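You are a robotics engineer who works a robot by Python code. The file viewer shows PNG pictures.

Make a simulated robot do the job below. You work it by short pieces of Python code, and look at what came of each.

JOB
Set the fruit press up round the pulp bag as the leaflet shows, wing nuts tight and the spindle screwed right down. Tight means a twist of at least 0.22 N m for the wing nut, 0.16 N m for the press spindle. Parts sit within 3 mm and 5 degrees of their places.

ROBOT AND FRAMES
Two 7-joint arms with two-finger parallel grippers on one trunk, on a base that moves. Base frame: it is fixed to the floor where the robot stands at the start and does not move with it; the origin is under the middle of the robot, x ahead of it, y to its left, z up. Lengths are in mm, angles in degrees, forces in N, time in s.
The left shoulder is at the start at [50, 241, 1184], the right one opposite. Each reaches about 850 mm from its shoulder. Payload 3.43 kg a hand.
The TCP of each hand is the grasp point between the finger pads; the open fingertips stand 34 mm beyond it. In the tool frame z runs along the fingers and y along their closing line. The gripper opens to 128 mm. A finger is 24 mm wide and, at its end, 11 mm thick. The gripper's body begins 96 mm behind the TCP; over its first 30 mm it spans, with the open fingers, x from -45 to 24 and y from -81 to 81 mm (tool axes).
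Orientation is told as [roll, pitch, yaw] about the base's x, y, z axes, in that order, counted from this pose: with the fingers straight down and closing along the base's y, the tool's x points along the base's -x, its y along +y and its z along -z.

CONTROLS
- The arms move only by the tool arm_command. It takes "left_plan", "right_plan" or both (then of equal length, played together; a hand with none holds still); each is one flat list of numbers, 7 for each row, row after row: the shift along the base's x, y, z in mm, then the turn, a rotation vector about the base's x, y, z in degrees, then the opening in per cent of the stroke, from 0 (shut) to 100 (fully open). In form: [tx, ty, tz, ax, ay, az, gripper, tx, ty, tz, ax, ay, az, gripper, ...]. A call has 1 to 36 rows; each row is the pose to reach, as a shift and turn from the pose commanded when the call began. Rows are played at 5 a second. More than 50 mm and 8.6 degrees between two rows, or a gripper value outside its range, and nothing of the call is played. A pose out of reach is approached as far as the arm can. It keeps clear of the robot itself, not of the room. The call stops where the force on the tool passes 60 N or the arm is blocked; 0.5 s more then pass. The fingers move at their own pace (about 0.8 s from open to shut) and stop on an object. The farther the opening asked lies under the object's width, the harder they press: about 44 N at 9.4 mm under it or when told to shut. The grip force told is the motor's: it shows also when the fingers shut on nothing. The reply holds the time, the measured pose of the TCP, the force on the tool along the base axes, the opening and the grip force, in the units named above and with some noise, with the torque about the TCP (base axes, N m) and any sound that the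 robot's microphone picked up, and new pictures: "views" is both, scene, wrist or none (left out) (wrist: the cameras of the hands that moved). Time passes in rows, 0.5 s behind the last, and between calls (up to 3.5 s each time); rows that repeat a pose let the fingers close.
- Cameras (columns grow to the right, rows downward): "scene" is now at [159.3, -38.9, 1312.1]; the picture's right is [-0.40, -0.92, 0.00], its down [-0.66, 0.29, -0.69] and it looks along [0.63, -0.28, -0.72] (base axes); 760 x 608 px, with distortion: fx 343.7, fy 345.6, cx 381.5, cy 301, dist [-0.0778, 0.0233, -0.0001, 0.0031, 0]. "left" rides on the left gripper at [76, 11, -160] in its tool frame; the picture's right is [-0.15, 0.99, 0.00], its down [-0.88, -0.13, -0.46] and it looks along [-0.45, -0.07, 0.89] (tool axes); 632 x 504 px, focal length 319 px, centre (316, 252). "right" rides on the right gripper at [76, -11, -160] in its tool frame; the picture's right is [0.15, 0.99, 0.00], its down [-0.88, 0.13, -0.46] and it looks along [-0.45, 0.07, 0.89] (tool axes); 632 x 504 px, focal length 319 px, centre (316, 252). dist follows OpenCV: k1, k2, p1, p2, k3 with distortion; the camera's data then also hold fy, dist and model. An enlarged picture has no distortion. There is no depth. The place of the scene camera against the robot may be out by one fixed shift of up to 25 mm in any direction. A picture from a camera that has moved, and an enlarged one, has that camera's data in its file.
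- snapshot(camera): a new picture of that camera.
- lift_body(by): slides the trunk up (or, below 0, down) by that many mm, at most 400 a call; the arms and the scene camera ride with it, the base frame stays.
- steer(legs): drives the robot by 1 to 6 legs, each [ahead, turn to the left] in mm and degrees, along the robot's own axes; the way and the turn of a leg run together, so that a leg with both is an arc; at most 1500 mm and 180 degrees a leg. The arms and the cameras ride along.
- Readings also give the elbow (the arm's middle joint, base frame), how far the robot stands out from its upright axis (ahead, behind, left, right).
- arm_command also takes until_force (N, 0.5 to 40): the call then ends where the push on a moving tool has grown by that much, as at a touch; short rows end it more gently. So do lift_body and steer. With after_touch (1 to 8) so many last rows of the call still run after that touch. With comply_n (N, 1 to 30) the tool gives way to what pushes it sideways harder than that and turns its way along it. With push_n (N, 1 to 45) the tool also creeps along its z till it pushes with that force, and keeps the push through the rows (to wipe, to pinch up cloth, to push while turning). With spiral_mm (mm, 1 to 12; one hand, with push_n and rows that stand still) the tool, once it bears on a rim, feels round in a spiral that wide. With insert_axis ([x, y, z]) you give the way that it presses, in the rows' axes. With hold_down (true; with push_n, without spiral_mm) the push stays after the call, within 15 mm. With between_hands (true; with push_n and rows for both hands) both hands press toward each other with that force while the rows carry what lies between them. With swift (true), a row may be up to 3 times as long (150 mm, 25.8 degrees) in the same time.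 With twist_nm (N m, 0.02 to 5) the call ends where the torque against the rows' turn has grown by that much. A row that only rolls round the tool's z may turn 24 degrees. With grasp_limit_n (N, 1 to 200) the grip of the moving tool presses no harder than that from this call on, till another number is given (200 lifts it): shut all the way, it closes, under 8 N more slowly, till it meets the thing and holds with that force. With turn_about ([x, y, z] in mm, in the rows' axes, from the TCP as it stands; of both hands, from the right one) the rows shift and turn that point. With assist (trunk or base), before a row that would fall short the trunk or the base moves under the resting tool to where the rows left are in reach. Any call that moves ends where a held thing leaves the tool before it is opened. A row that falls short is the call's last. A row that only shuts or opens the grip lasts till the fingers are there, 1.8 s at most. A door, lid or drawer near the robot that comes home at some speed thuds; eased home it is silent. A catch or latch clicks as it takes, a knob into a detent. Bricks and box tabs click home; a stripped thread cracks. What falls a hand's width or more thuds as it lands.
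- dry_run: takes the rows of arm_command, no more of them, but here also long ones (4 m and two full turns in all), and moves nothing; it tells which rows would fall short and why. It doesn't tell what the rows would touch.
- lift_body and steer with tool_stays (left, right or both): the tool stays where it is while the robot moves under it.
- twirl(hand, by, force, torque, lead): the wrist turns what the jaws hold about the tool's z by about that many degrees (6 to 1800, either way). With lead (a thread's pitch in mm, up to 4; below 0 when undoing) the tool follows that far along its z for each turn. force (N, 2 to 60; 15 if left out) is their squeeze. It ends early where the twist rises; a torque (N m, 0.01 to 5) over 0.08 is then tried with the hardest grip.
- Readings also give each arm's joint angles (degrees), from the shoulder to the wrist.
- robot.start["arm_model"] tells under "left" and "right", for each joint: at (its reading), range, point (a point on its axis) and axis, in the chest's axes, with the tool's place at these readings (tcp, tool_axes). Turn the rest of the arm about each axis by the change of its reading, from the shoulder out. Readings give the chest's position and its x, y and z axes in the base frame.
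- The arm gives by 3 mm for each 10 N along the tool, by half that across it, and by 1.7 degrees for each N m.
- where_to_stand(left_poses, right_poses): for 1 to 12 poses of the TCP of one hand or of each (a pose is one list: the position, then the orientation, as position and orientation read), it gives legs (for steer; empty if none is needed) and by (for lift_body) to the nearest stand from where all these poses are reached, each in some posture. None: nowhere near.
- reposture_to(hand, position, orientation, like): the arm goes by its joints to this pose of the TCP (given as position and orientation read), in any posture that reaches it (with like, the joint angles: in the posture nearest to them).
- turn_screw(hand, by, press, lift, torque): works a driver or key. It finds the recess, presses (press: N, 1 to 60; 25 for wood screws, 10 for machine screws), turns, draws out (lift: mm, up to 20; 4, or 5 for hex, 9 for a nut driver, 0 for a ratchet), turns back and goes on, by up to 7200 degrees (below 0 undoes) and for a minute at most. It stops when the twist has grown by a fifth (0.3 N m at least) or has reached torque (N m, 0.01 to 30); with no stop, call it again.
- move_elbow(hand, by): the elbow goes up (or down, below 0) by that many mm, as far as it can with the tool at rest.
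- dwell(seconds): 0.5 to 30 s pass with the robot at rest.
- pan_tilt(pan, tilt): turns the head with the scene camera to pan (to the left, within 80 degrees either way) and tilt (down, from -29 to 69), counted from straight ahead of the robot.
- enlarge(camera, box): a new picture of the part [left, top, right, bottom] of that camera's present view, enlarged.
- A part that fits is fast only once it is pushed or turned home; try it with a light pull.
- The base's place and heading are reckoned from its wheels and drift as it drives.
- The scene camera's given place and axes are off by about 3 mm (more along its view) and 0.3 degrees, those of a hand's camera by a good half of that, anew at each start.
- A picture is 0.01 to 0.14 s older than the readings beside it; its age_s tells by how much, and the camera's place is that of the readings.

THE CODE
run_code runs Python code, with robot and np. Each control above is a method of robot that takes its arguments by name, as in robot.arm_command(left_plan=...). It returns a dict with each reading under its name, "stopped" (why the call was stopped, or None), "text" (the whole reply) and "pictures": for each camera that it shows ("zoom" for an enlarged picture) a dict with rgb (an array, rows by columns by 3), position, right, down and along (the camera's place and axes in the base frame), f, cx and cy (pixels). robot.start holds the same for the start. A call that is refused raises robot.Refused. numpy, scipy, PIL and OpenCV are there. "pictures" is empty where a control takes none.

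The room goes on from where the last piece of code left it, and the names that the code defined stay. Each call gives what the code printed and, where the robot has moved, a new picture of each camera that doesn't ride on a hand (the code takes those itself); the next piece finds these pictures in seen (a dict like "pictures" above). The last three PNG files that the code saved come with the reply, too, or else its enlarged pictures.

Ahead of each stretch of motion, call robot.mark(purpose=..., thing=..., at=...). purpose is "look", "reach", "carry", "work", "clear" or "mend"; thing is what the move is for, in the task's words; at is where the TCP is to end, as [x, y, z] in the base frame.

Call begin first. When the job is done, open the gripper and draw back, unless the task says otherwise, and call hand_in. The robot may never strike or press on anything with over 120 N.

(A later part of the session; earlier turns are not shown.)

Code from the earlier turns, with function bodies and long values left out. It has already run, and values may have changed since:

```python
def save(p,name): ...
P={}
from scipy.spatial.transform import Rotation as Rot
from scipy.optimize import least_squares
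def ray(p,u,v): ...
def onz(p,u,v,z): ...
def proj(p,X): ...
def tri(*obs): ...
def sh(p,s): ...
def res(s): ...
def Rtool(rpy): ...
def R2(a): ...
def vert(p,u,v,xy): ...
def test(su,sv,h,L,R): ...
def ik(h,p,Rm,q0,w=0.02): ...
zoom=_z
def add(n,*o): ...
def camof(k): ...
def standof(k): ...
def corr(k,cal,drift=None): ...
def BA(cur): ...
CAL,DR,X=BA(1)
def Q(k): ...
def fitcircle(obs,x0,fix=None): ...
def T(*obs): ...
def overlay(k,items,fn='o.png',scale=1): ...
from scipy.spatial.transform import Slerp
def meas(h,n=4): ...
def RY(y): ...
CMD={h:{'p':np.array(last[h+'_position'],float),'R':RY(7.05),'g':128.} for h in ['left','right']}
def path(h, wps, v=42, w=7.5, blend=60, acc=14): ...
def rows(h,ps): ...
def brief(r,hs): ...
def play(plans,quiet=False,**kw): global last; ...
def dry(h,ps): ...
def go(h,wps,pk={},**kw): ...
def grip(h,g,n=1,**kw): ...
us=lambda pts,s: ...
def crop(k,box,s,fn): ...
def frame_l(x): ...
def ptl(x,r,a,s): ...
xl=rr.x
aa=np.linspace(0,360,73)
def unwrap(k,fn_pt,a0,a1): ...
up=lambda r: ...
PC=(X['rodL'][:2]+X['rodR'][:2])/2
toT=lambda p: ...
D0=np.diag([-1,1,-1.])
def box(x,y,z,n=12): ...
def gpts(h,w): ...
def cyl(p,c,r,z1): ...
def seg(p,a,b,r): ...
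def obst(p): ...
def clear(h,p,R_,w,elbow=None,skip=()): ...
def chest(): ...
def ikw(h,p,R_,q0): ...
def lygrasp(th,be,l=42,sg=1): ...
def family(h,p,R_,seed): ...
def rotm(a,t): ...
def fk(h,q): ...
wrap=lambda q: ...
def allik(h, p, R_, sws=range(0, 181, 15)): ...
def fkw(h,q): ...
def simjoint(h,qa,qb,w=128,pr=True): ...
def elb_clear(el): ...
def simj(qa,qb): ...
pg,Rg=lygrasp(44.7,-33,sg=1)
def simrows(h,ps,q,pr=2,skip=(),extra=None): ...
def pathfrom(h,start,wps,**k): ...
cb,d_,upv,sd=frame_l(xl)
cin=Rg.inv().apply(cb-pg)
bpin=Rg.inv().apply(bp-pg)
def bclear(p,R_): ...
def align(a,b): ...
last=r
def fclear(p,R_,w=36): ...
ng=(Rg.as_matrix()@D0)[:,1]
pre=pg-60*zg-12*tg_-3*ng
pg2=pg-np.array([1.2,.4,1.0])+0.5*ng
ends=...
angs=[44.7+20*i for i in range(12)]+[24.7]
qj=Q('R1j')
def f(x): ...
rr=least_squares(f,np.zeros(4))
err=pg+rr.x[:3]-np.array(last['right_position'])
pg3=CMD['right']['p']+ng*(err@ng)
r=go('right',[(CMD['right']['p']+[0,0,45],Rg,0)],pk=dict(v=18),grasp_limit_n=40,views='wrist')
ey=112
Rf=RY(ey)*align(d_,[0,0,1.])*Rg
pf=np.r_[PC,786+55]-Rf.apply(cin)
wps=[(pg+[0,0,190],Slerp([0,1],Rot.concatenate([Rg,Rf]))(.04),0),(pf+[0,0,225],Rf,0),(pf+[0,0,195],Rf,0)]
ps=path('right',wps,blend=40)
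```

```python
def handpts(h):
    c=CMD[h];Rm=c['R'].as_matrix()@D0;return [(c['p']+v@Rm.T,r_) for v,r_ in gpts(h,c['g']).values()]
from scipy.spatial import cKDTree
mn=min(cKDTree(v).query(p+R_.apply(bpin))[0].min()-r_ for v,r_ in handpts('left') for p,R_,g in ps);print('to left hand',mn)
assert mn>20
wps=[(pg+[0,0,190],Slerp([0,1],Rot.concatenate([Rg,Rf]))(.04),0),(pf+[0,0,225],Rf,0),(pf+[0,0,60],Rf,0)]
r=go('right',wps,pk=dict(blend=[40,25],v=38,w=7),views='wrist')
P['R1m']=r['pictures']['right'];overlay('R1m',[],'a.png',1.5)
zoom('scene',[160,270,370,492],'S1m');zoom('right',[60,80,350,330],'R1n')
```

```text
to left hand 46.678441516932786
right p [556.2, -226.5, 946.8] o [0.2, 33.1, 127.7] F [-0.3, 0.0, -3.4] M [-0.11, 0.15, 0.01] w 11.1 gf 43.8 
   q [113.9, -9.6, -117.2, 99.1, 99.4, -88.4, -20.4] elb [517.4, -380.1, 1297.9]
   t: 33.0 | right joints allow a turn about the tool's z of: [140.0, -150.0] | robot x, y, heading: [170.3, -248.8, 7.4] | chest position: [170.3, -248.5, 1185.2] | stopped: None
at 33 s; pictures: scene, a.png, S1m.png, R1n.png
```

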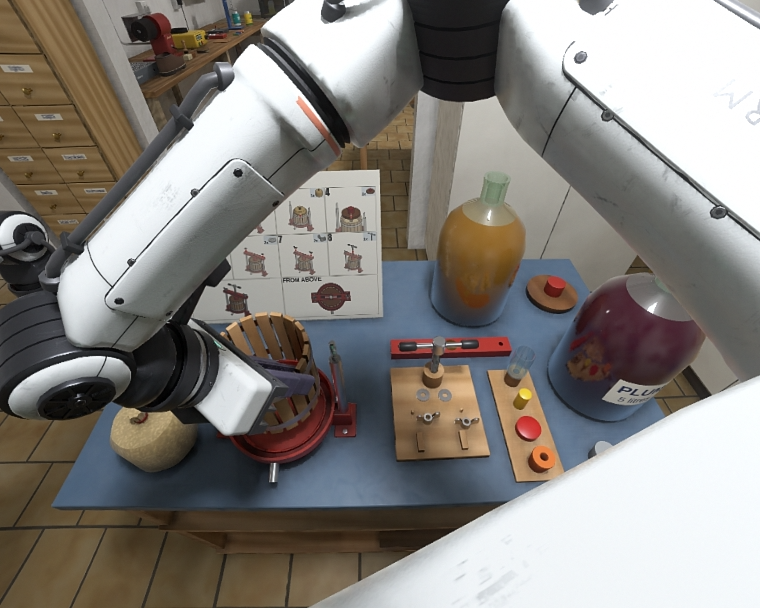

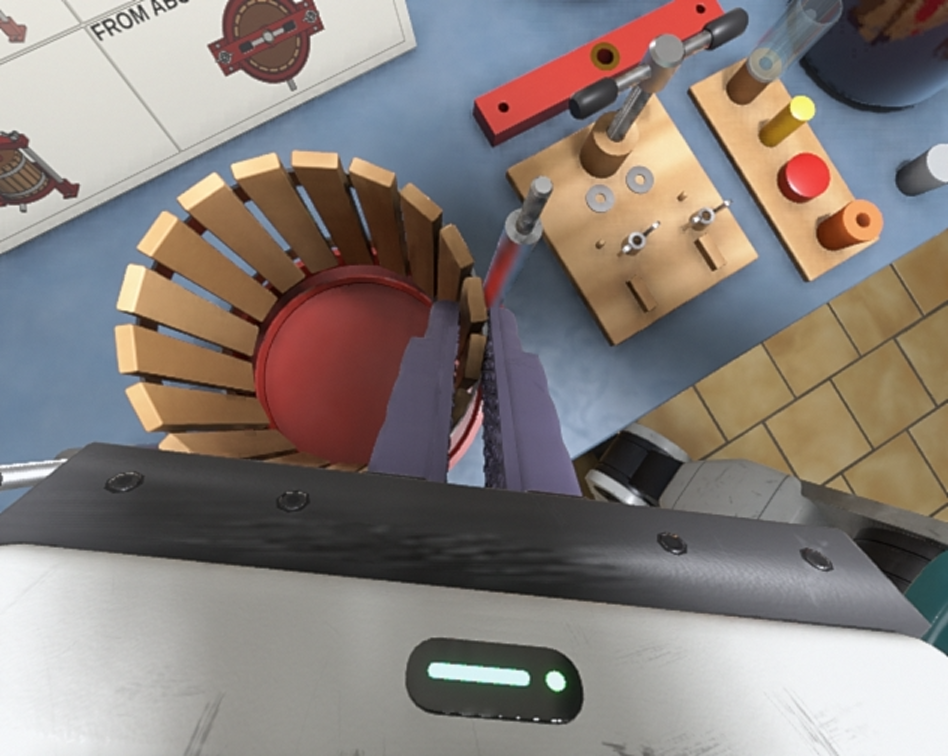

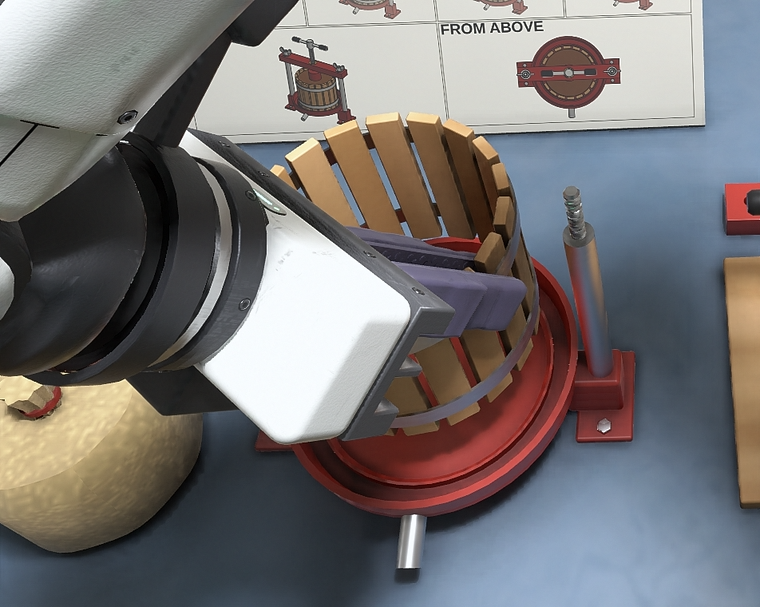

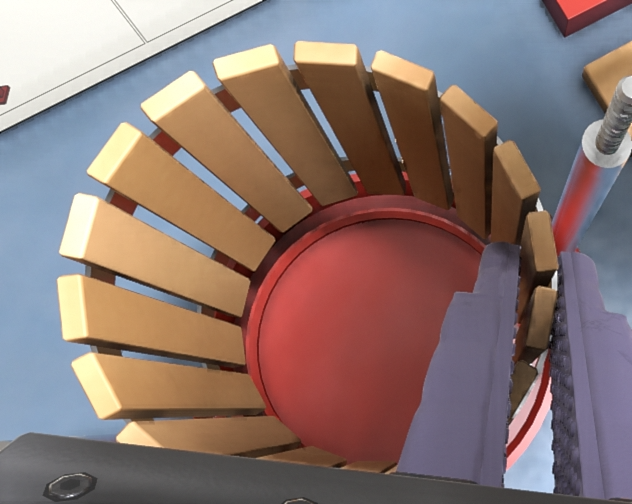

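```python
topR=[(542,318),(540,243),(516,170),(469,111),(404,69),(327,53),(246,62),(171,96),(114,155),(78,227),(72,307),(96,385)]
botR={3:(466,224),4:(427,202),5:(380,195),6:(333,202),7:(294,221),8:(263,252),9:(245,297),10:(245,344),11:(256,393)}
topS={9:(305,151),8:(341,130),7:(383,120),6:(423,119),5:(459,129),4:(486,150),3:(502,180),2:(504,216),1:(490,253)}
qn_,qm=Q('R1n'),Q('S1m')
def bpt(x,r_,a,s_):
    a=np.radians(a+x[5]);return x[:3]+Rot.from_rotvec(np.radians([x[3],x[4],0])).apply(np.stack([r_*np.cos(a),r_*np.sin(a),s_+0*a],-1))
def f(x,ws=1):
    o=[]
    for i,e in enumerate(topR): o+=list(proj(qn_,bpt(x,61,20.*i,55))-e)
    for i,e in botR.items(): o+=list(proj(qn_,bpt(x,58,20.*i,-55))-e)
    for i,e in topS.items(): o+=list(ws*(proj(qm,bpt(x,61,20.*i,55))-e))
    return o
for ws in [1,0]:
    rr=least_squares(f,[606,-192,900,0,0,-140],args=(ws,));print(rr.x,np.abs(rr.fun).max())
xb=rr.x
ring,e=fitcircle([('R1n',[(259,340),(280,272),(380,218),(470,255),(290,425)])],[606,-192,786,66],fix=786);print(ring,e)
print(proj(Q('R1m'),[X['rodR'],X['bL'],X['bM'],X['wA'],X['nA'],X['sp']])*1.5+.25)
print(proj(qm,X['rodR']),proj(qm,X['screwR']))
overlay('R1n',[bpt(xb,58,aa,-55),bpt(xb,61,aa,55),[*PC,786,66]],'a.png',1.5)
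overlay('S1m',[bpt(xb,64,aa,-55),bpt(xb,61,aa,55),[*PC,790.5,71]],'b.png',1.3)
```

```text
[ 609.82 -194.03  893.93    0.77   -1.38 -145.78] 7.165335508973044
[ 609.01 -193.85  896.34    0.13   -1.14 -145.78] 4.004724453133576
[ 614.6 -189.    63.4] 0.73
[[551.89 186.98]
 [507.98 109.55]
 [608.36  59.05]
 [604.9  199.89]
 [642.21 241.4 ]
 [674.54  51.2 ]]
[570.93 191.92] [603.92 425.66]
at 33 s; pictures: a.png, b.png
```

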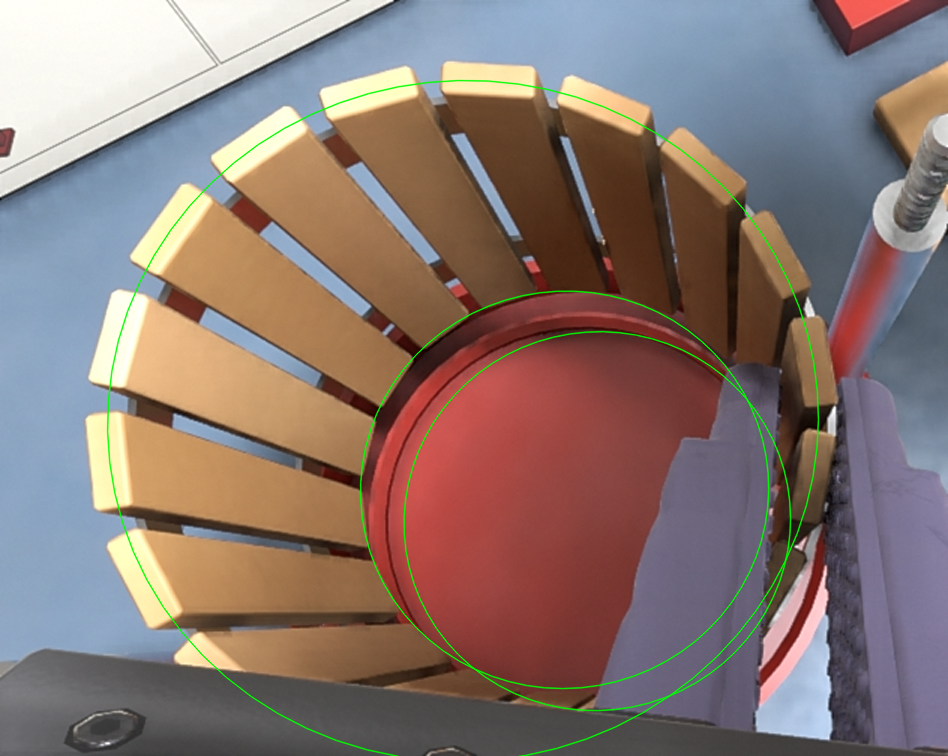

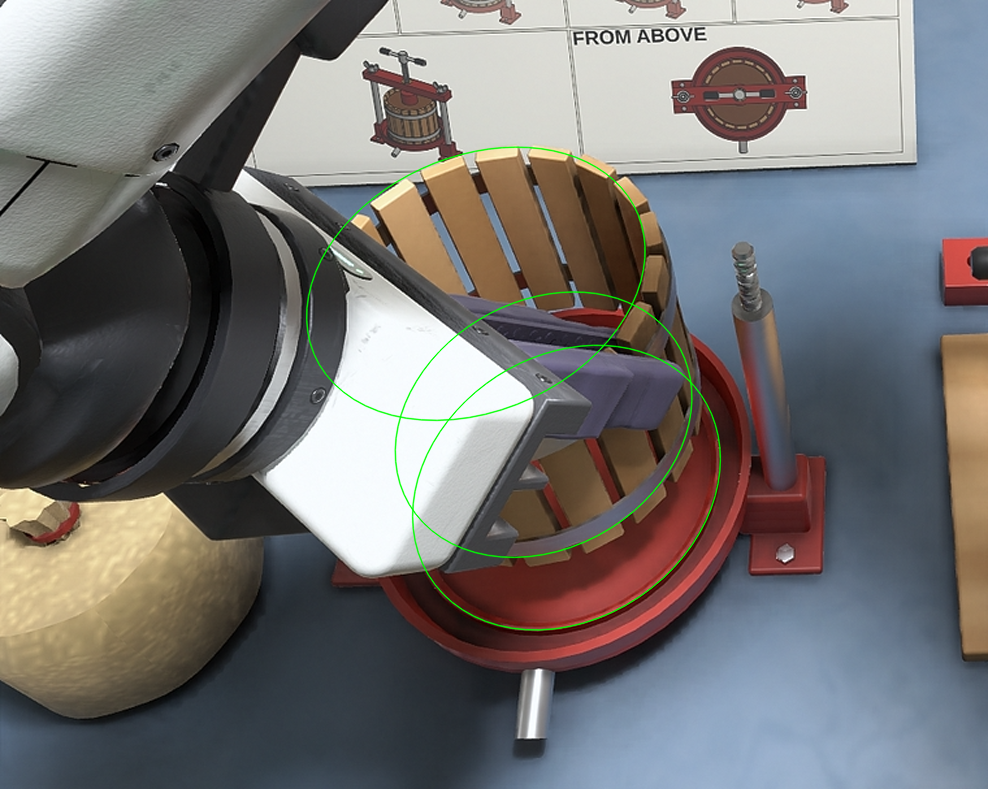

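```python
zoom('right',[300,0,520,180],'R1o')
```

```text
at 33 s; pictures: R1o.png
```

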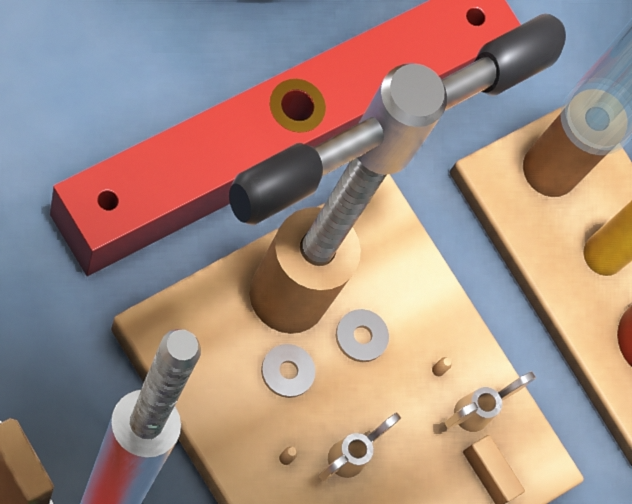

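```python
FIX={}
def applyfix(p,x):
    q=dict(p);Rm=Rot.from_rotvec(np.radians(x[3:6]))
    q.update(position=p['position']+x[:3],right=Rm.apply(p['right']),down=Rm.apply(p['down']),along=Rm.apply(p['along']));return q
def Q0(k): return corr(k,CAL,DR[standof(k)])
def Q(k): return applyfix(Q0(k),FIX[k]) if k in FIX else Q0(k)
def pnp(obs,circ=(),also=(),sp=4,sr=.35):
    ks={o[0] for o in obs}|{c[0] for c in circ};B={k:Q0(k) for k in ks}
    def f(x):
        o=[]
        for k,n,u,v in obs:
            p=applyfix(B[k],x);Xn=X[n] if isinstance(n,str) else np.array(n,float);sig=np.hypot(.7,.25*p['f']/np.linalg.norm(Xn-p['position']));o+=list((proj(p,Xn)-[u,v])/sig)
        for k,c,pts in circ:
            p=applyfix(B[k],x)
            for u,v in pts: o.append((np.linalg.norm(onz(p,u,v,c[2])[:2]-c[:2])-c[3])/.7)
        return np.r_[o,x[:3]/sp,x[3:]/sr]
    r=least_squares(f,np.zeros(6))
    for k in list(ks)+list(also): FIX[k]=r.x
    print('pnp',r.x,'res',r.fun[:-6].round(1));return r.x
o_=[('R1o',n,u,v) for n,u,v in [('rodR',182,346),('shR',147,423),('bL',107.5,200),('bM',297.5,105.5),('bR',476,17),('wA',288.5,370),('wB',362.5,334.5),('nA',357.5,449),('nB',487,403),('sp',414,94)]]
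fx=pnp(o_,[('R1n',np.r_[PC,786,66],[(259,340),(280,272),(380,218),(470,255),(290,425)])],also=['R1m'])
qn_=Q('R1n')
for ws in [0,1]:
    rr=least_squares(f,[606,-192,900,0,0,-140],args=(ws,));print(rr.x,np.abs(rr.fun).max(),bpt(rr.x,0,0.,-55))
xb=rr.x
overlay('R1n',[bpt(xb,58,aa,-55),bpt(xb,61,aa,55),[*PC,786,66]],'a.png',1.5)
overlay('S1m',[bpt(xb,64,aa,-55),bpt(xb,61,aa,55),[*PC,790.5,71]],'b.png',1.3)
```

```text
pnp [-1.64 -2.61 -0.59 -0.02  0.38  0.2 ] res [-0.9  0.4 -1.4  0.6 -0.1 -0.1 -1.7  1.  -0.4  0.3 -0.5  0.7 -0.2  1.
 -0.4 -0.2 -0.5 -0.8  3.8 -1.6  0.   1.9  0.2 -5.8 -1.6]
[ 605.84 -196.34  895.36    0.12   -0.76 -145.58] 4.004721353704781 [ 606.58 -196.23  840.36]
[ 606.11 -196.37  894.6     0.34   -0.89 -145.62] 4.546641959390229 [ 606.96 -196.04  839.61]
at 33 s; pictures: a.png, b.png
```

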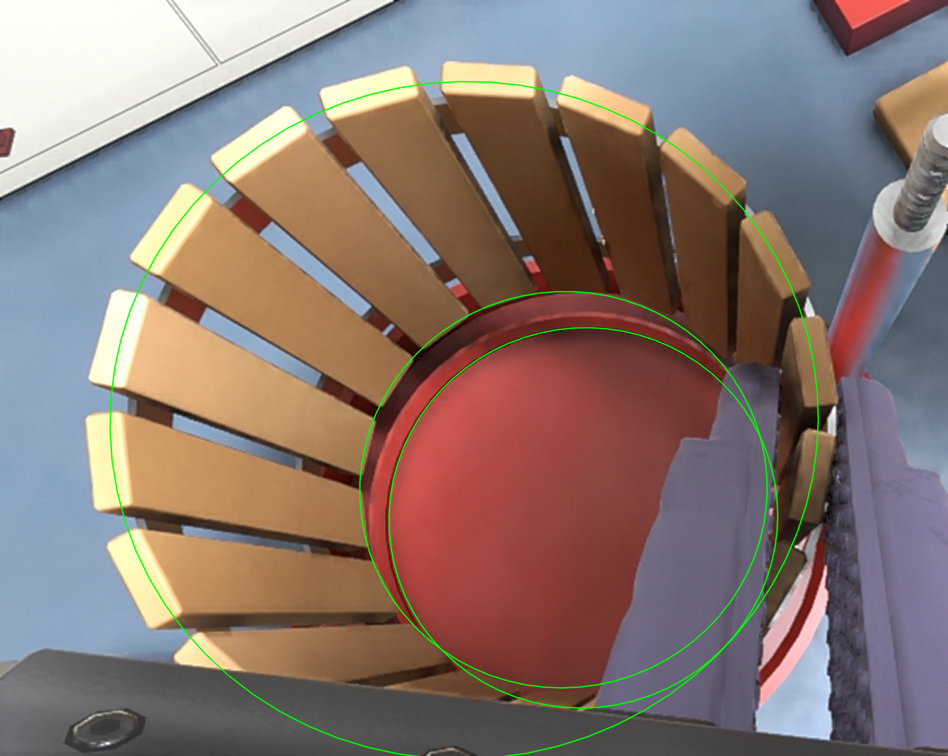

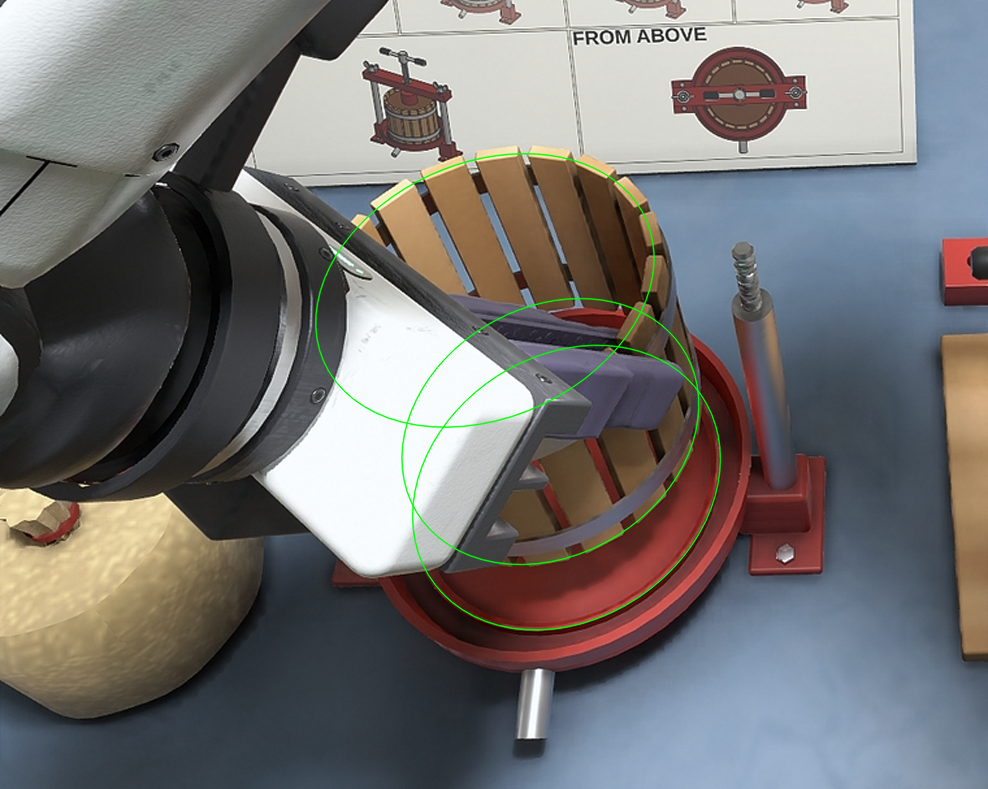

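```python
def trueTCP(h,k,r=None):
    r=r or last;x=FIX[k];c=Q0(k)['position'];return c+x[:3]+Rot.from_rotvec(np.radians(x[3:])).apply(np.array(r[h+'_position'])-c)
tt=trueTCP('right','R1n');bb=bpt(xb,0,0.,-55)
dR=RY(-9.2)*Rot.from_rotvec(np.radians([-.25,.85,0]))
tgt=np.array([606.2,-192.3,786])+dR.apply(tt-bb)
pc=CMD['right']['p']+tgt-tt;Rc=dR*CMD['right']['R'];print(tt,tgt,pc)
robot.mark(purpose='carry',thing='basket',at=[float(x) for x in pc])
r=go('right',[(pc+[0,0,25],Rc,0),(pc+[0,0,11],Rc,0)],pk=dict(v=16,blend=8))
zoom('scene',[200,290,370,492],'S1n');zoom('right',[60,80,350,330],'R1p');zoom('right',[300,0,520,180],'R1q')
xt_=np.array([606.2,-192.3,786+55+11,0,0,0]);overlay('S1n',[bpt(xt_,64,aa,-55),bpt(xt_,61,aa,55),[*PC,790.5,71]],'b.png',1.5)
```

```text
[ 553.49 -229.16  946.18] [ 549.76 -216.23  893.5 ] [ 552.05 -212.27  896.61]
right p [552.3, -211.2, 906.9] o [0.8, 32.6, 119.0] F [-0.7, -0.1, -2.6] M [-0.05, 0.15, 0.02] w 11.1 gf 44.3 
   q [105.0, -13.1, -118.1, 89.7, 98.7, -91.2, -15.0] elb [528.2, -357.6, 1246.8]
   t: 34.2 | right joints allow a turn about the tool's z of: [120.0, -150.0] | robot x, y, heading: [170.3, -248.7, 7.4] | chest position: [170.1, -248.5, 1184.8] | stopped: None
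at 34 s; pictures: scene, R1p.png, R1q.png, b.png
```

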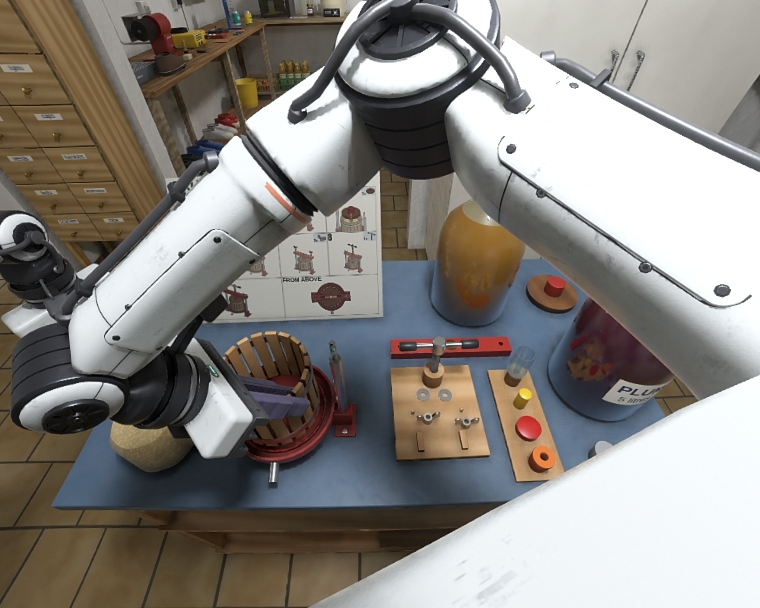

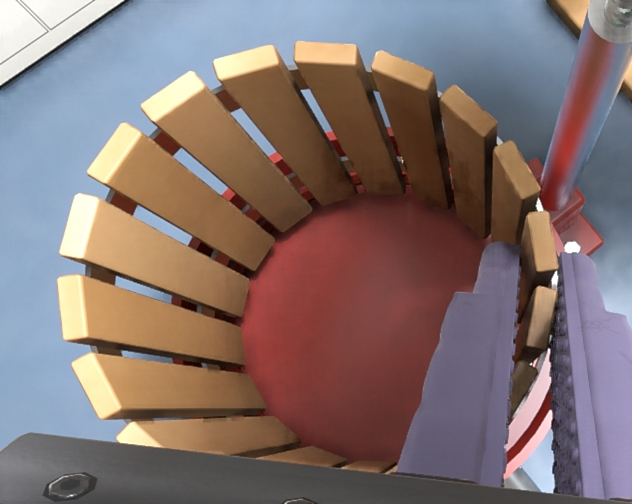

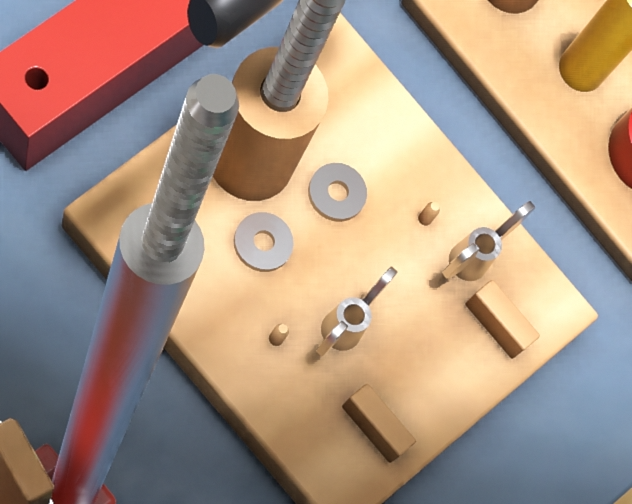

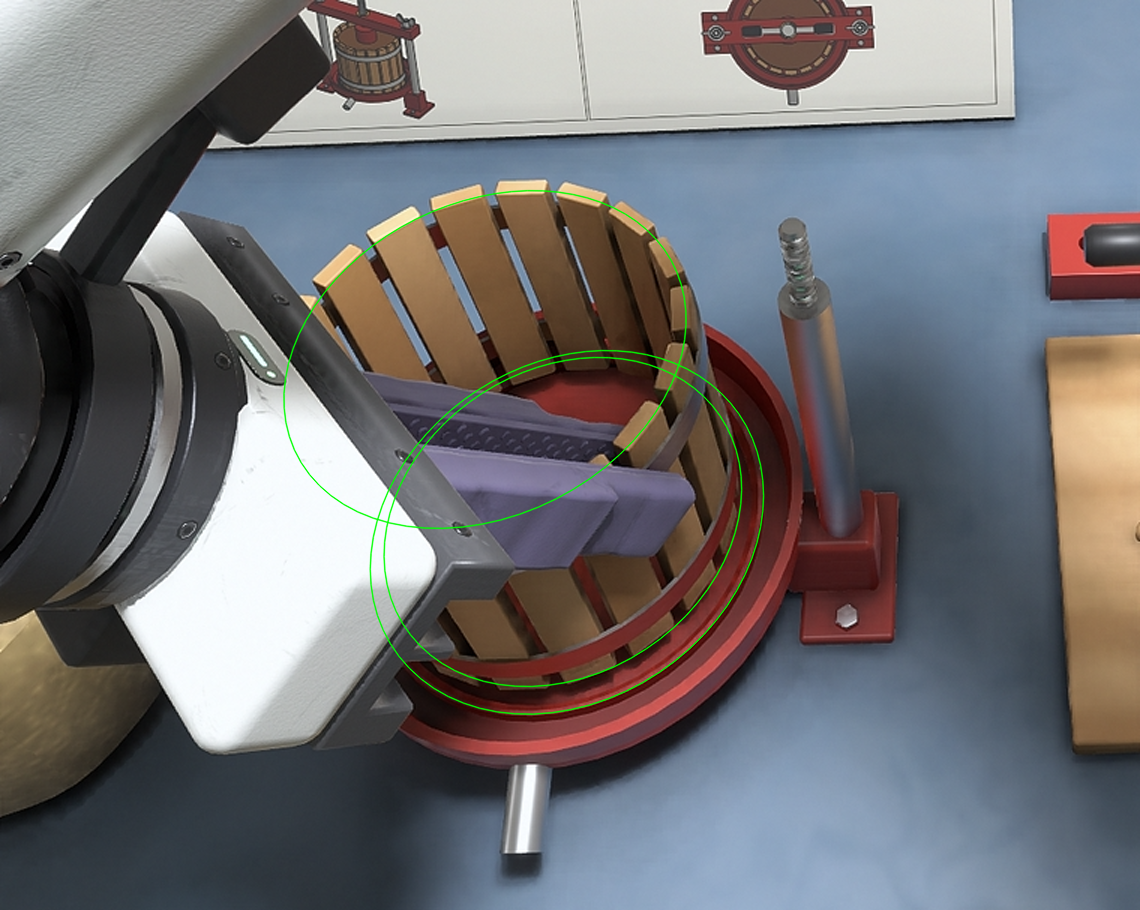

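```python
o_=[('R1q',n,u,v) for n,u,v in [('rodR',212,95),('shR',161,244),('bL',37,77),('wA',263.5,241),('wB',337.5,191),('nA',353.5,315),('nB',485,243.5)]]+[('R1p','screwR',572,249)]
fx=pnp(o_);qn_=Q('R1p');rr=least_squares(f,[606,-192,850,0,0,-155],args=(0,));bb=bpt(rr.x,0,0.,-55);print(rr.x,bb)
dxy=np.array([606.2,-192.3])-bb[:2];assert np.linalg.norm(dxy)<4
pc=CMD['right']['p']+np.r_[dxy,0]
r=go('right',[(pc-[0,0,2],Rc,0),(pc-[0,0,17],Rc,0)],pk=dict(v=2.5,blend=0),until_force=5)
zoom('scene',[200,290,370,492],'S1n')
xt_=np.array([606.2,-192.3,786+55,0,0,0]);overlay('S1n',[bpt(xt_,61,aa,55)],'b.png',1.5)
```

```text
pnp [-2.49 -1.47 -2.15 -0.06  0.23  0.13] res [ 0.4  0.7 -0.3 -0.7 -0.9  0.6  0.1  0.4  0.5  0.4  0.4 -0.8  0.3 -0.1
 -0.9 -0.7]
[ 605.42 -190.32  853.95   -0.02   -0.12 -154.72] [ 605.54 -190.35  798.95]
right p [553.1, -214.7, 892.0] o [0.7, 32.5, 118.9] F [-0.5, 0.0, -1.1] M [0.01, 0.11, 0.0] w 11.1 gf 44.3 
   q [103.3, -13.2, -119.4, 89.6, 97.2, -90.0, -14.4] elb [527.5, -357.9, 1244.4]
   t: 36.5 | right joints allow a turn about the tool's z of: [140.0, -150.0] | robot x, y, heading: [170.3, -248.7, 7.4] | chest position: [170.2, -248.5, 1184.8] | stopped in row 8 (right hand): the force on the tool changed by as much as was asked; the commanded pose now lies on the row's line, as far along as the tool got | stopped: stopped in row 8 (right hand): the force on the tool changed by as much as was asked; the commanded pose now lies on the row's line, as far along as the tool got
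at 36 s; pictures: scene, S1n.png, b.png
```

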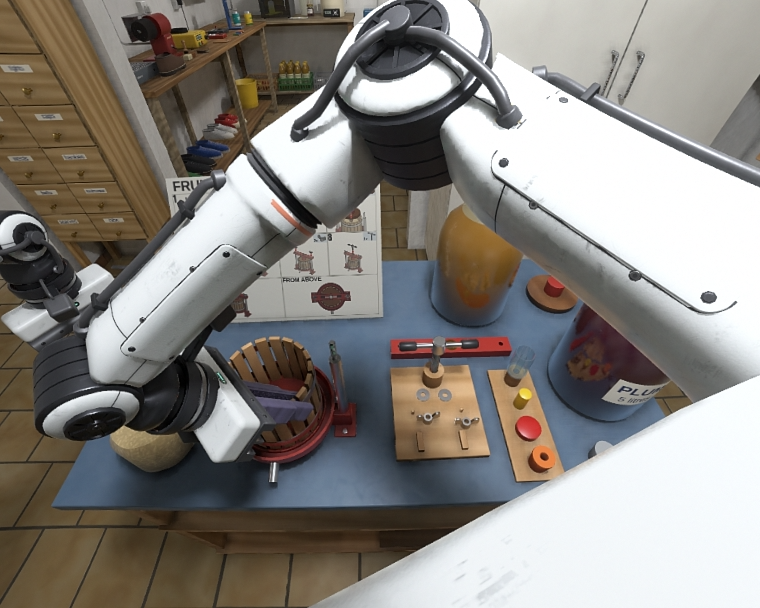

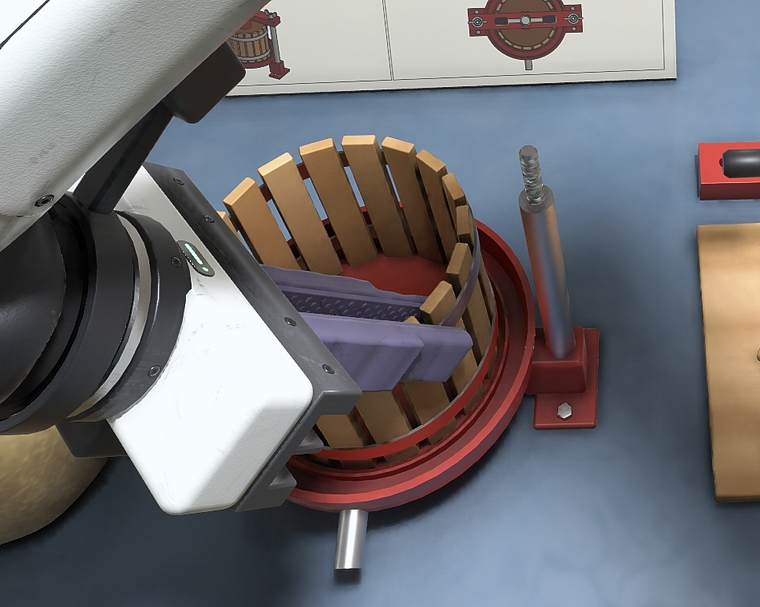

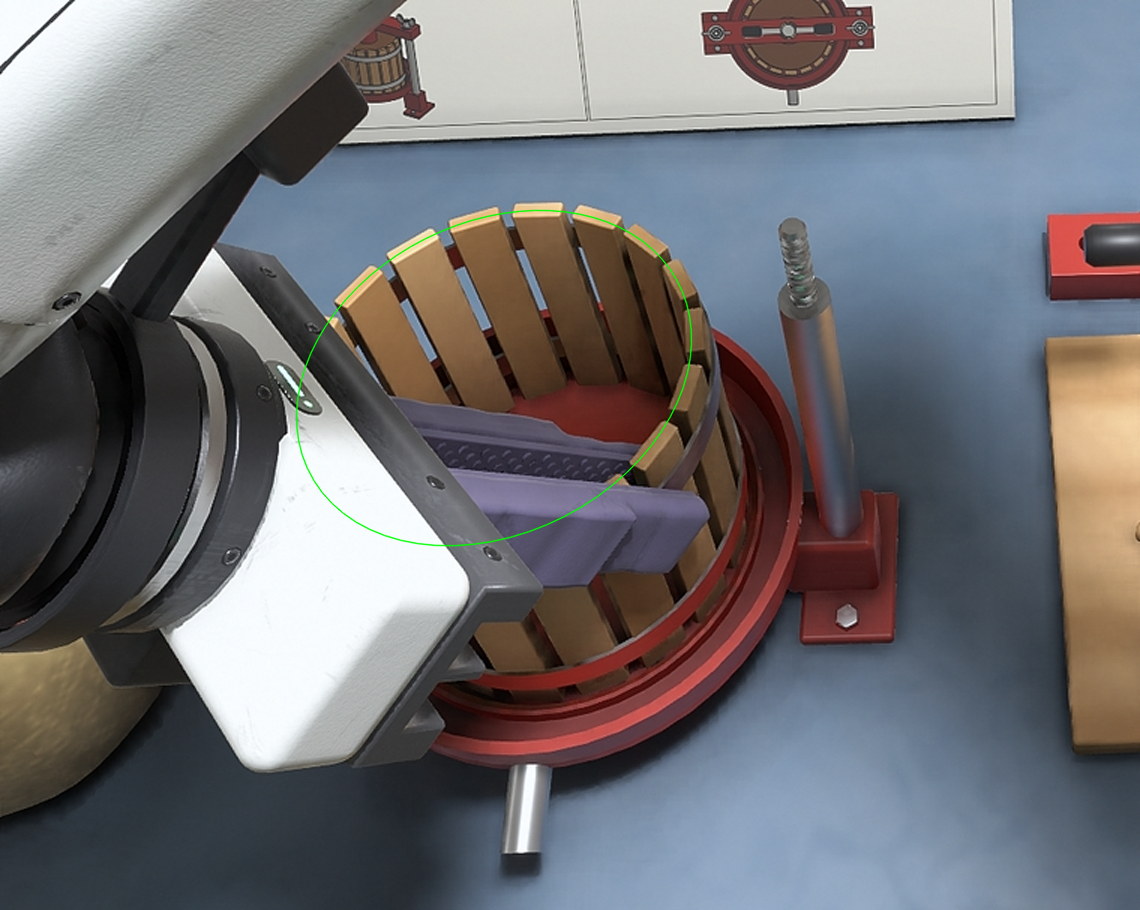

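```python
robot.mark(purpose='clear',thing='basket',at=[610,-450,1110])
r=grip('right',30,1,quiet=True)
c=CMD['right'];zt=(c['R'].as_matrix()@D0)[:,2]
psR=path('right',[(c['p']-35*zt+[0,0,45],c['R'],32),([555,-225,1080],[0,20,105],50),([610,-450,1110],72,70)],blend=[25,50])
simrows('right',psR,np.array(r['right_joint angles']),pr=3);print(dry('right',psR))
kn=np.array([624.2,10.9,853.])
psL=path('left',[([715,52,935],30,40),([kn[0],kn[1],925],0,52)],blend=50,v=30);print(dry('left',psL),len(psR),len(psL))
r=play({'right':psR})
robot.mark(purpose='reach',thing='pulp bag',at=[624,11,863])
r=play({'left':psL},views='wrist')
P['L1r']=r['pictures']['left'];overlay('L1r',[[*kn,12],[*kn[:2],826,45],X['rodL']],'a.png',1.5)
zoom('scene',[160,300,370,492],'S1r');overlay('S1r',[bpt(xt_,61,aa,55)],'b.png',1.3)
```

```text
0 [ 552. -213.  901.] [ 104.  -13. -119.   90.   98.  -91.  -15.] 0 [ 528. -359. 1249.] 319 [(37, 'body', 'rodL'), (45, 'fing', 'rodR')] 
3 [ 547. -206.  998.] [ 114.   -8. -108.   91.  106.  -98.  -16.] 0 [ 521. -386. 1301.] 317 [(58, 'fing', 'rodR'), (94, 'fing', 'rodL')] 
6 [ 565. -268. 1086.] [ 121.   13. -101.   98.  115.  -99.  -12.] 0 [ 519. -501. 1338.] 247 [(90, 'fing', 'rodR'), (181, 'fing', 'rodL')] 
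9 [ 594. -384. 1101.] [ 123.   40. -103.  107.  114.  -97.  -10.] 0 [ 482. -639. 1318.] 154 [(127, 'fing', 'rodR'), (164, 'fore', 'D2')] 
12 [ 610. -450. 1110.] [ 125.   53. -103.  107.  114.  -98.  -12.] 0 [ 445. -696. 1295.] 123 [(134, 'fore', 'D2'), (148, 'fing', 'D1')] 
every row is in reach
every row is in reach 13 9
right p [610.3, -450.1, 1109.3] o [0.3, 0.1, 71.7] F [0.1, 0.1, 0.1] M [-0.01, -0.02, 0.03] w 70.0 gf 0.1 
   q [124.0, 53.3, -102.8, 106.5, 113.7, -98.7, -12.1] elb [443.0, -698.4, 1293.4]
   t: 40.1 | right joints allow a turn about the tool's z of: [200.0, -160.0] | robot x, y, heading: [170.3, -248.7, 7.4] | chest position: [170.0, -248.8, 1185.1] | stopped: None
left p [624.4, 8.2, 924.1] o [0.2, -0.2, 0.1] F [-0.5, 0.4, -0.4] M [-0.02, 0.02, -0.02] w 52.2 gf 0.1 
   q [104.8, 39.0, -114.6, 97.2, -80.4, 73.7, -132.7] elb [411.4, 208.0, 1241.1]
   t: 42.4 | left joints allow a turn about the tool's z of: [40.0, -310.0] | robot x, y, heading: [170.3, -248.7, 7.4] | chest position: [170.2, -248.6, 1185.0] | stopped: None
at 42 s; pictures: scene, a.png, S1r.png, b.png
```

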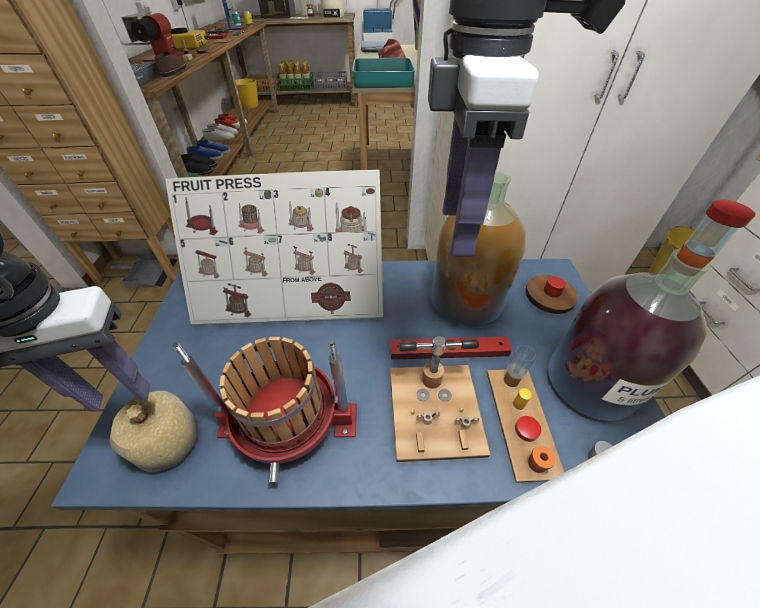

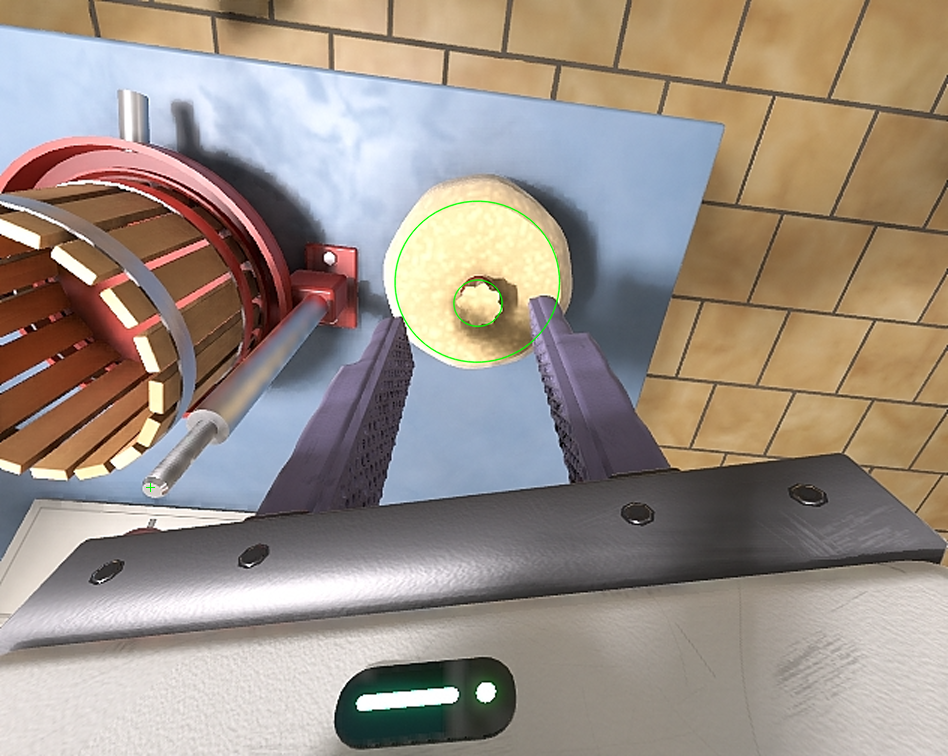

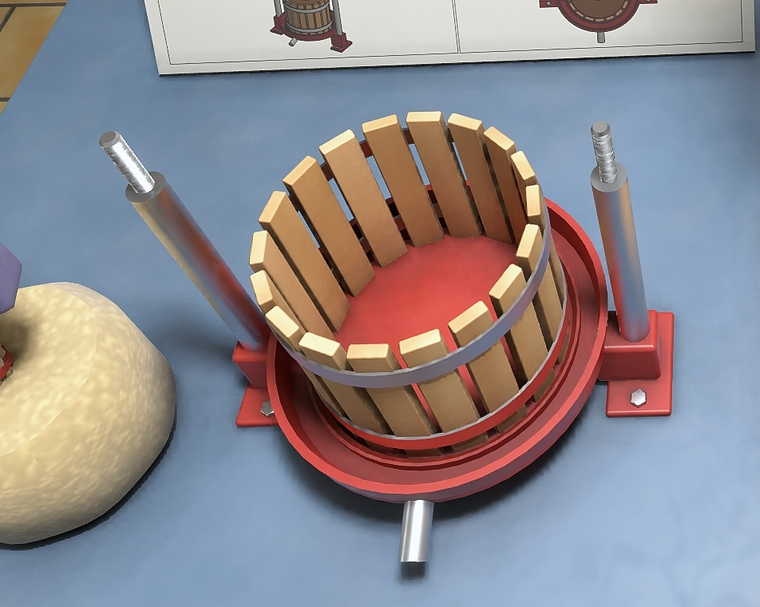

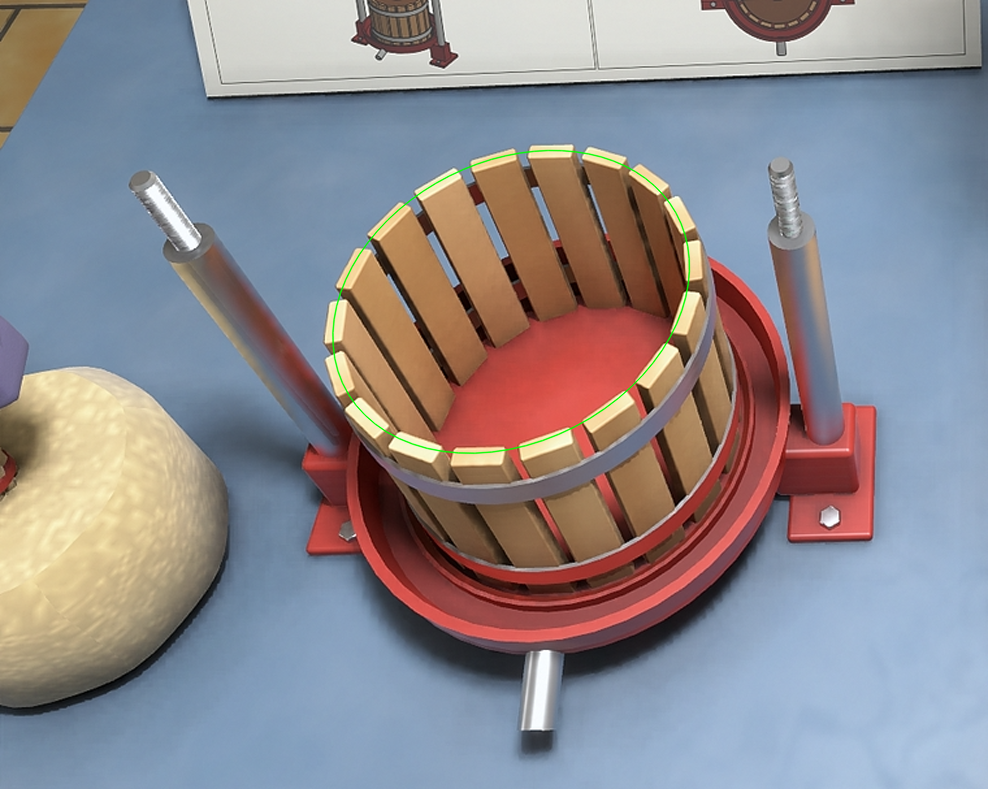

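```python
bkt,e=fitcircle([('S1r',[(259,247),(271,206),(299,169),(337,141),(381,123),(425,117),(467,121),(500,139),(523,167),(534,204),(529,244),(508,283),(470,318),(421,342),(370,353),(322,346),(284,324),(263,290)])],[606,-192,896,61],fix=895.5);print(bkt,e)
r=go('left',[([kn[0],kn[1]+1.5,866],0,46)],pk=dict(v=22),views='wrist',grasp_limit_n=35)
P['L1s']=r['pictures']['left'];overlay('L1s',[[*kn,12],[*kn[:2],826,45],np.r_[r['left_position'][:2],853]],'a.png',1.5)
```

```text
[ 604.8 -193.4   61.8] 0.85
left p [625.5, 10.8, 864.8] o [0.1, -0.1, 0.2] F [0.6, -0.2, -0.3] M [0.05, -0.03, 0.03] w 47.0 gf 0.0 
   q [98.1, 37.8, -116.6, 94.8, -85.2, 68.1, -132.4] elb [421.6, 204.6, 1210.7]
   t: 43.5 | left joints allow a turn about the tool's z of: [40.0, -310.0] | robot x, y, heading: [170.3, -248.7, 7.4] | chest position: [170.1, -248.6, 1185.0] | stopped: None
at 44 s; pictures: scene, a.png
```

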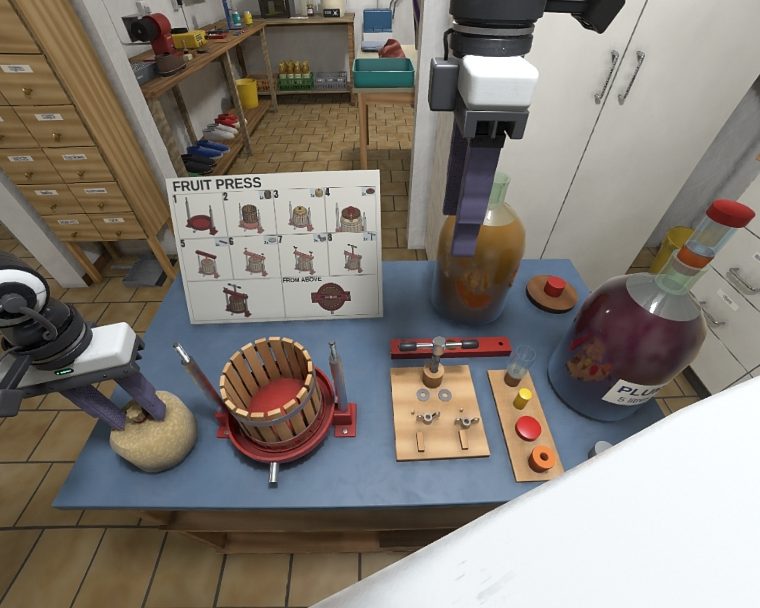

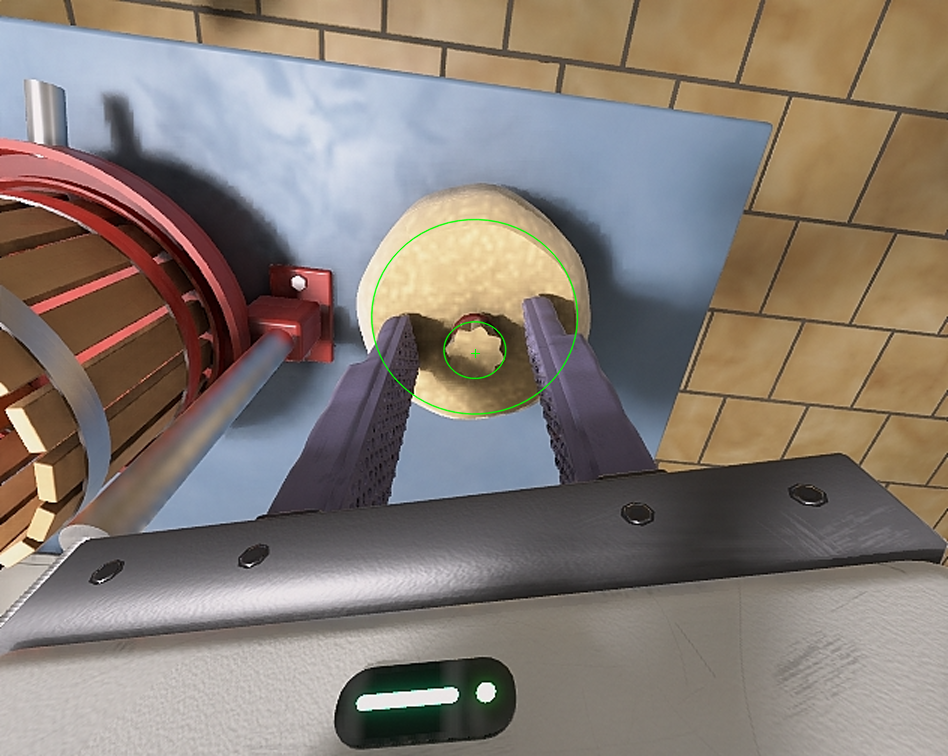

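```python
r=grip('left',0,2)
assert 10<r['left_gripper_width']<28
robot.mark(purpose='carry',thing='pulp bag',at=[606,-192,910])
r=go('left',[(CMD['left']['p']+[0,0,40],0,0)],pk=dict(v=16),views='wrist',grasp_limit_n=45)
P['L1t']=r['pictures']['left'];overlay('L1t',[],'a.png',1.3)
```

```text
left p [624.9, 13.1, 863.8] o [0.2, 0.0, 0.3] F [0.0, 2.6, -0.2] M [0.07, 0.04, -0.02] w 22.7 gf 31.7 
   q [98.1, 37.9, -116.6, 94.7, -85.1, 68.2, -132.6] elb [420.9, 205.0, 1210.9]
   t: 44.9 | left joints allow a turn about the tool's z of: [40.0, -310.0] | robot x, y, heading: [170.3, -248.7, 7.4] | chest position: [170.1, -248.3, 1185.0] | stopped: None
left p [625.0, 10.8, 905.3] o [0.1, 0.0, 0.3] F [0.1, -0.1, -6.7] M [0.01, 0.02, -0.01] w 22.7 gf 43.7 
   q [103.1, 38.7, -115.7, 96.4, -81.4, 71.9, -132.9] elb [415.0, 208.3, 1233.7]
   t: 46.1 | left joints allow a turn about the tool's z of: [40.0, -310.0] | robot x, y, heading: [170.3, -248.7, 7.4] | chest position: [169.9, -247.8, 1183.6] | stopped: None
at 46 s; pictures: scene, a.png
```

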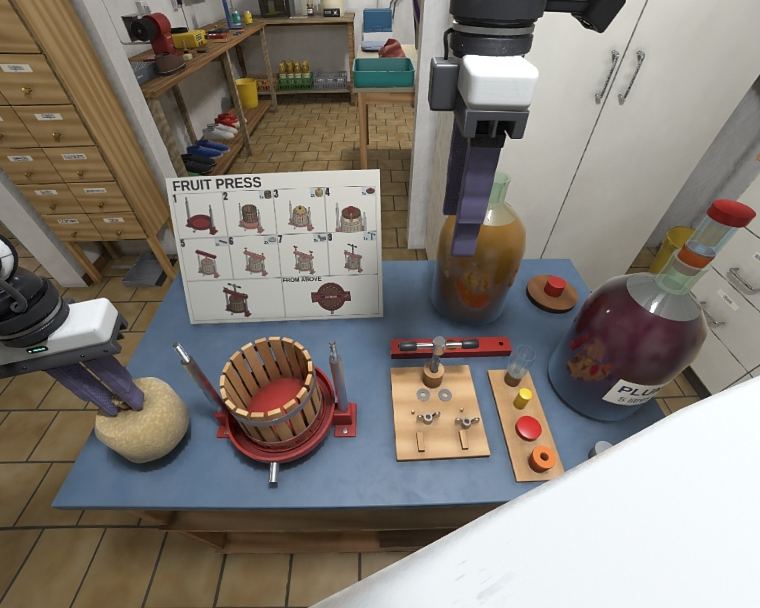

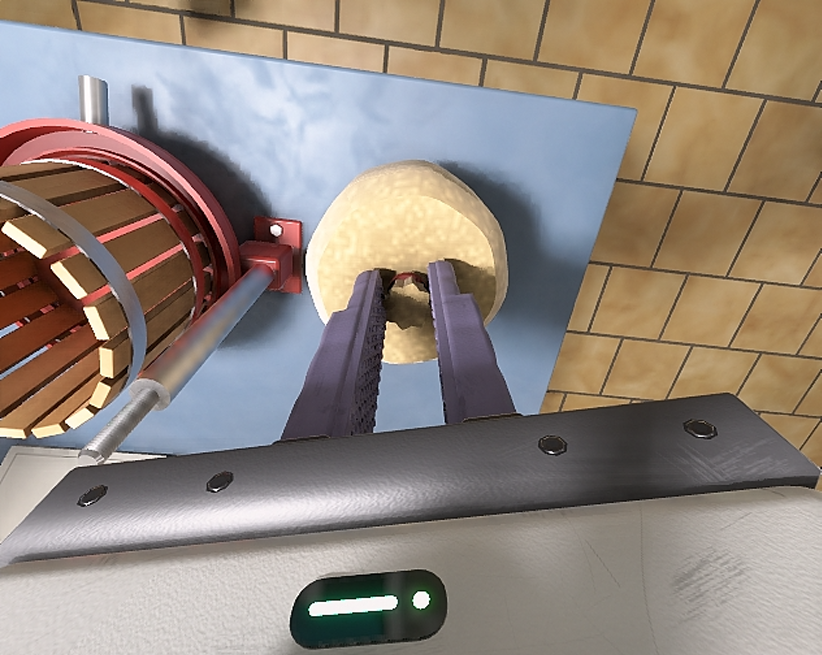

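```python
r=go('left',[([624,12,1125],0,0),([605,-192,1125],-5,0),([605,-192,1030],-5,0)],pk=dict(v=36,blend=55),views='wrist')
P['L1u']=r['pictures']['left'];zoom('left',[150,110,480,340],'L1v');zoom('scene',[130,250,370,470],'S1v')
bp_=np.array(r['left_position'])
overlay('S1v',[[bp_[0],bp_[1],bp_[2]-110,53],[bp_[0],bp_[1],bp_[2]-39,45],[605,-193,895.5,61.5]],'b.png',1.3)
```

```text
left p [603.1, -193.6, 1031.5] o [0.0, 0.1, -5.1] F [-0.2, 0.1, -7.3] M [0.0, 0.03, 0.03] w 22.7 gf 43.5 
   q [114.3, 10.8, -105.2, 89.3, -65.7, 80.9, -118.9] elb [467.0, 70.2, 1307.6]
   t: 49.8 | left joints allow a turn about the tool's z of: [50.0, -320.0] | robot x, y, heading: [170.3, -248.7, 7.4] | chest position: [170.2, -248.7, 1185.5] | stopped: None
at 50 s; pictures: scene, L1v.png, S1v.png, b.png
```

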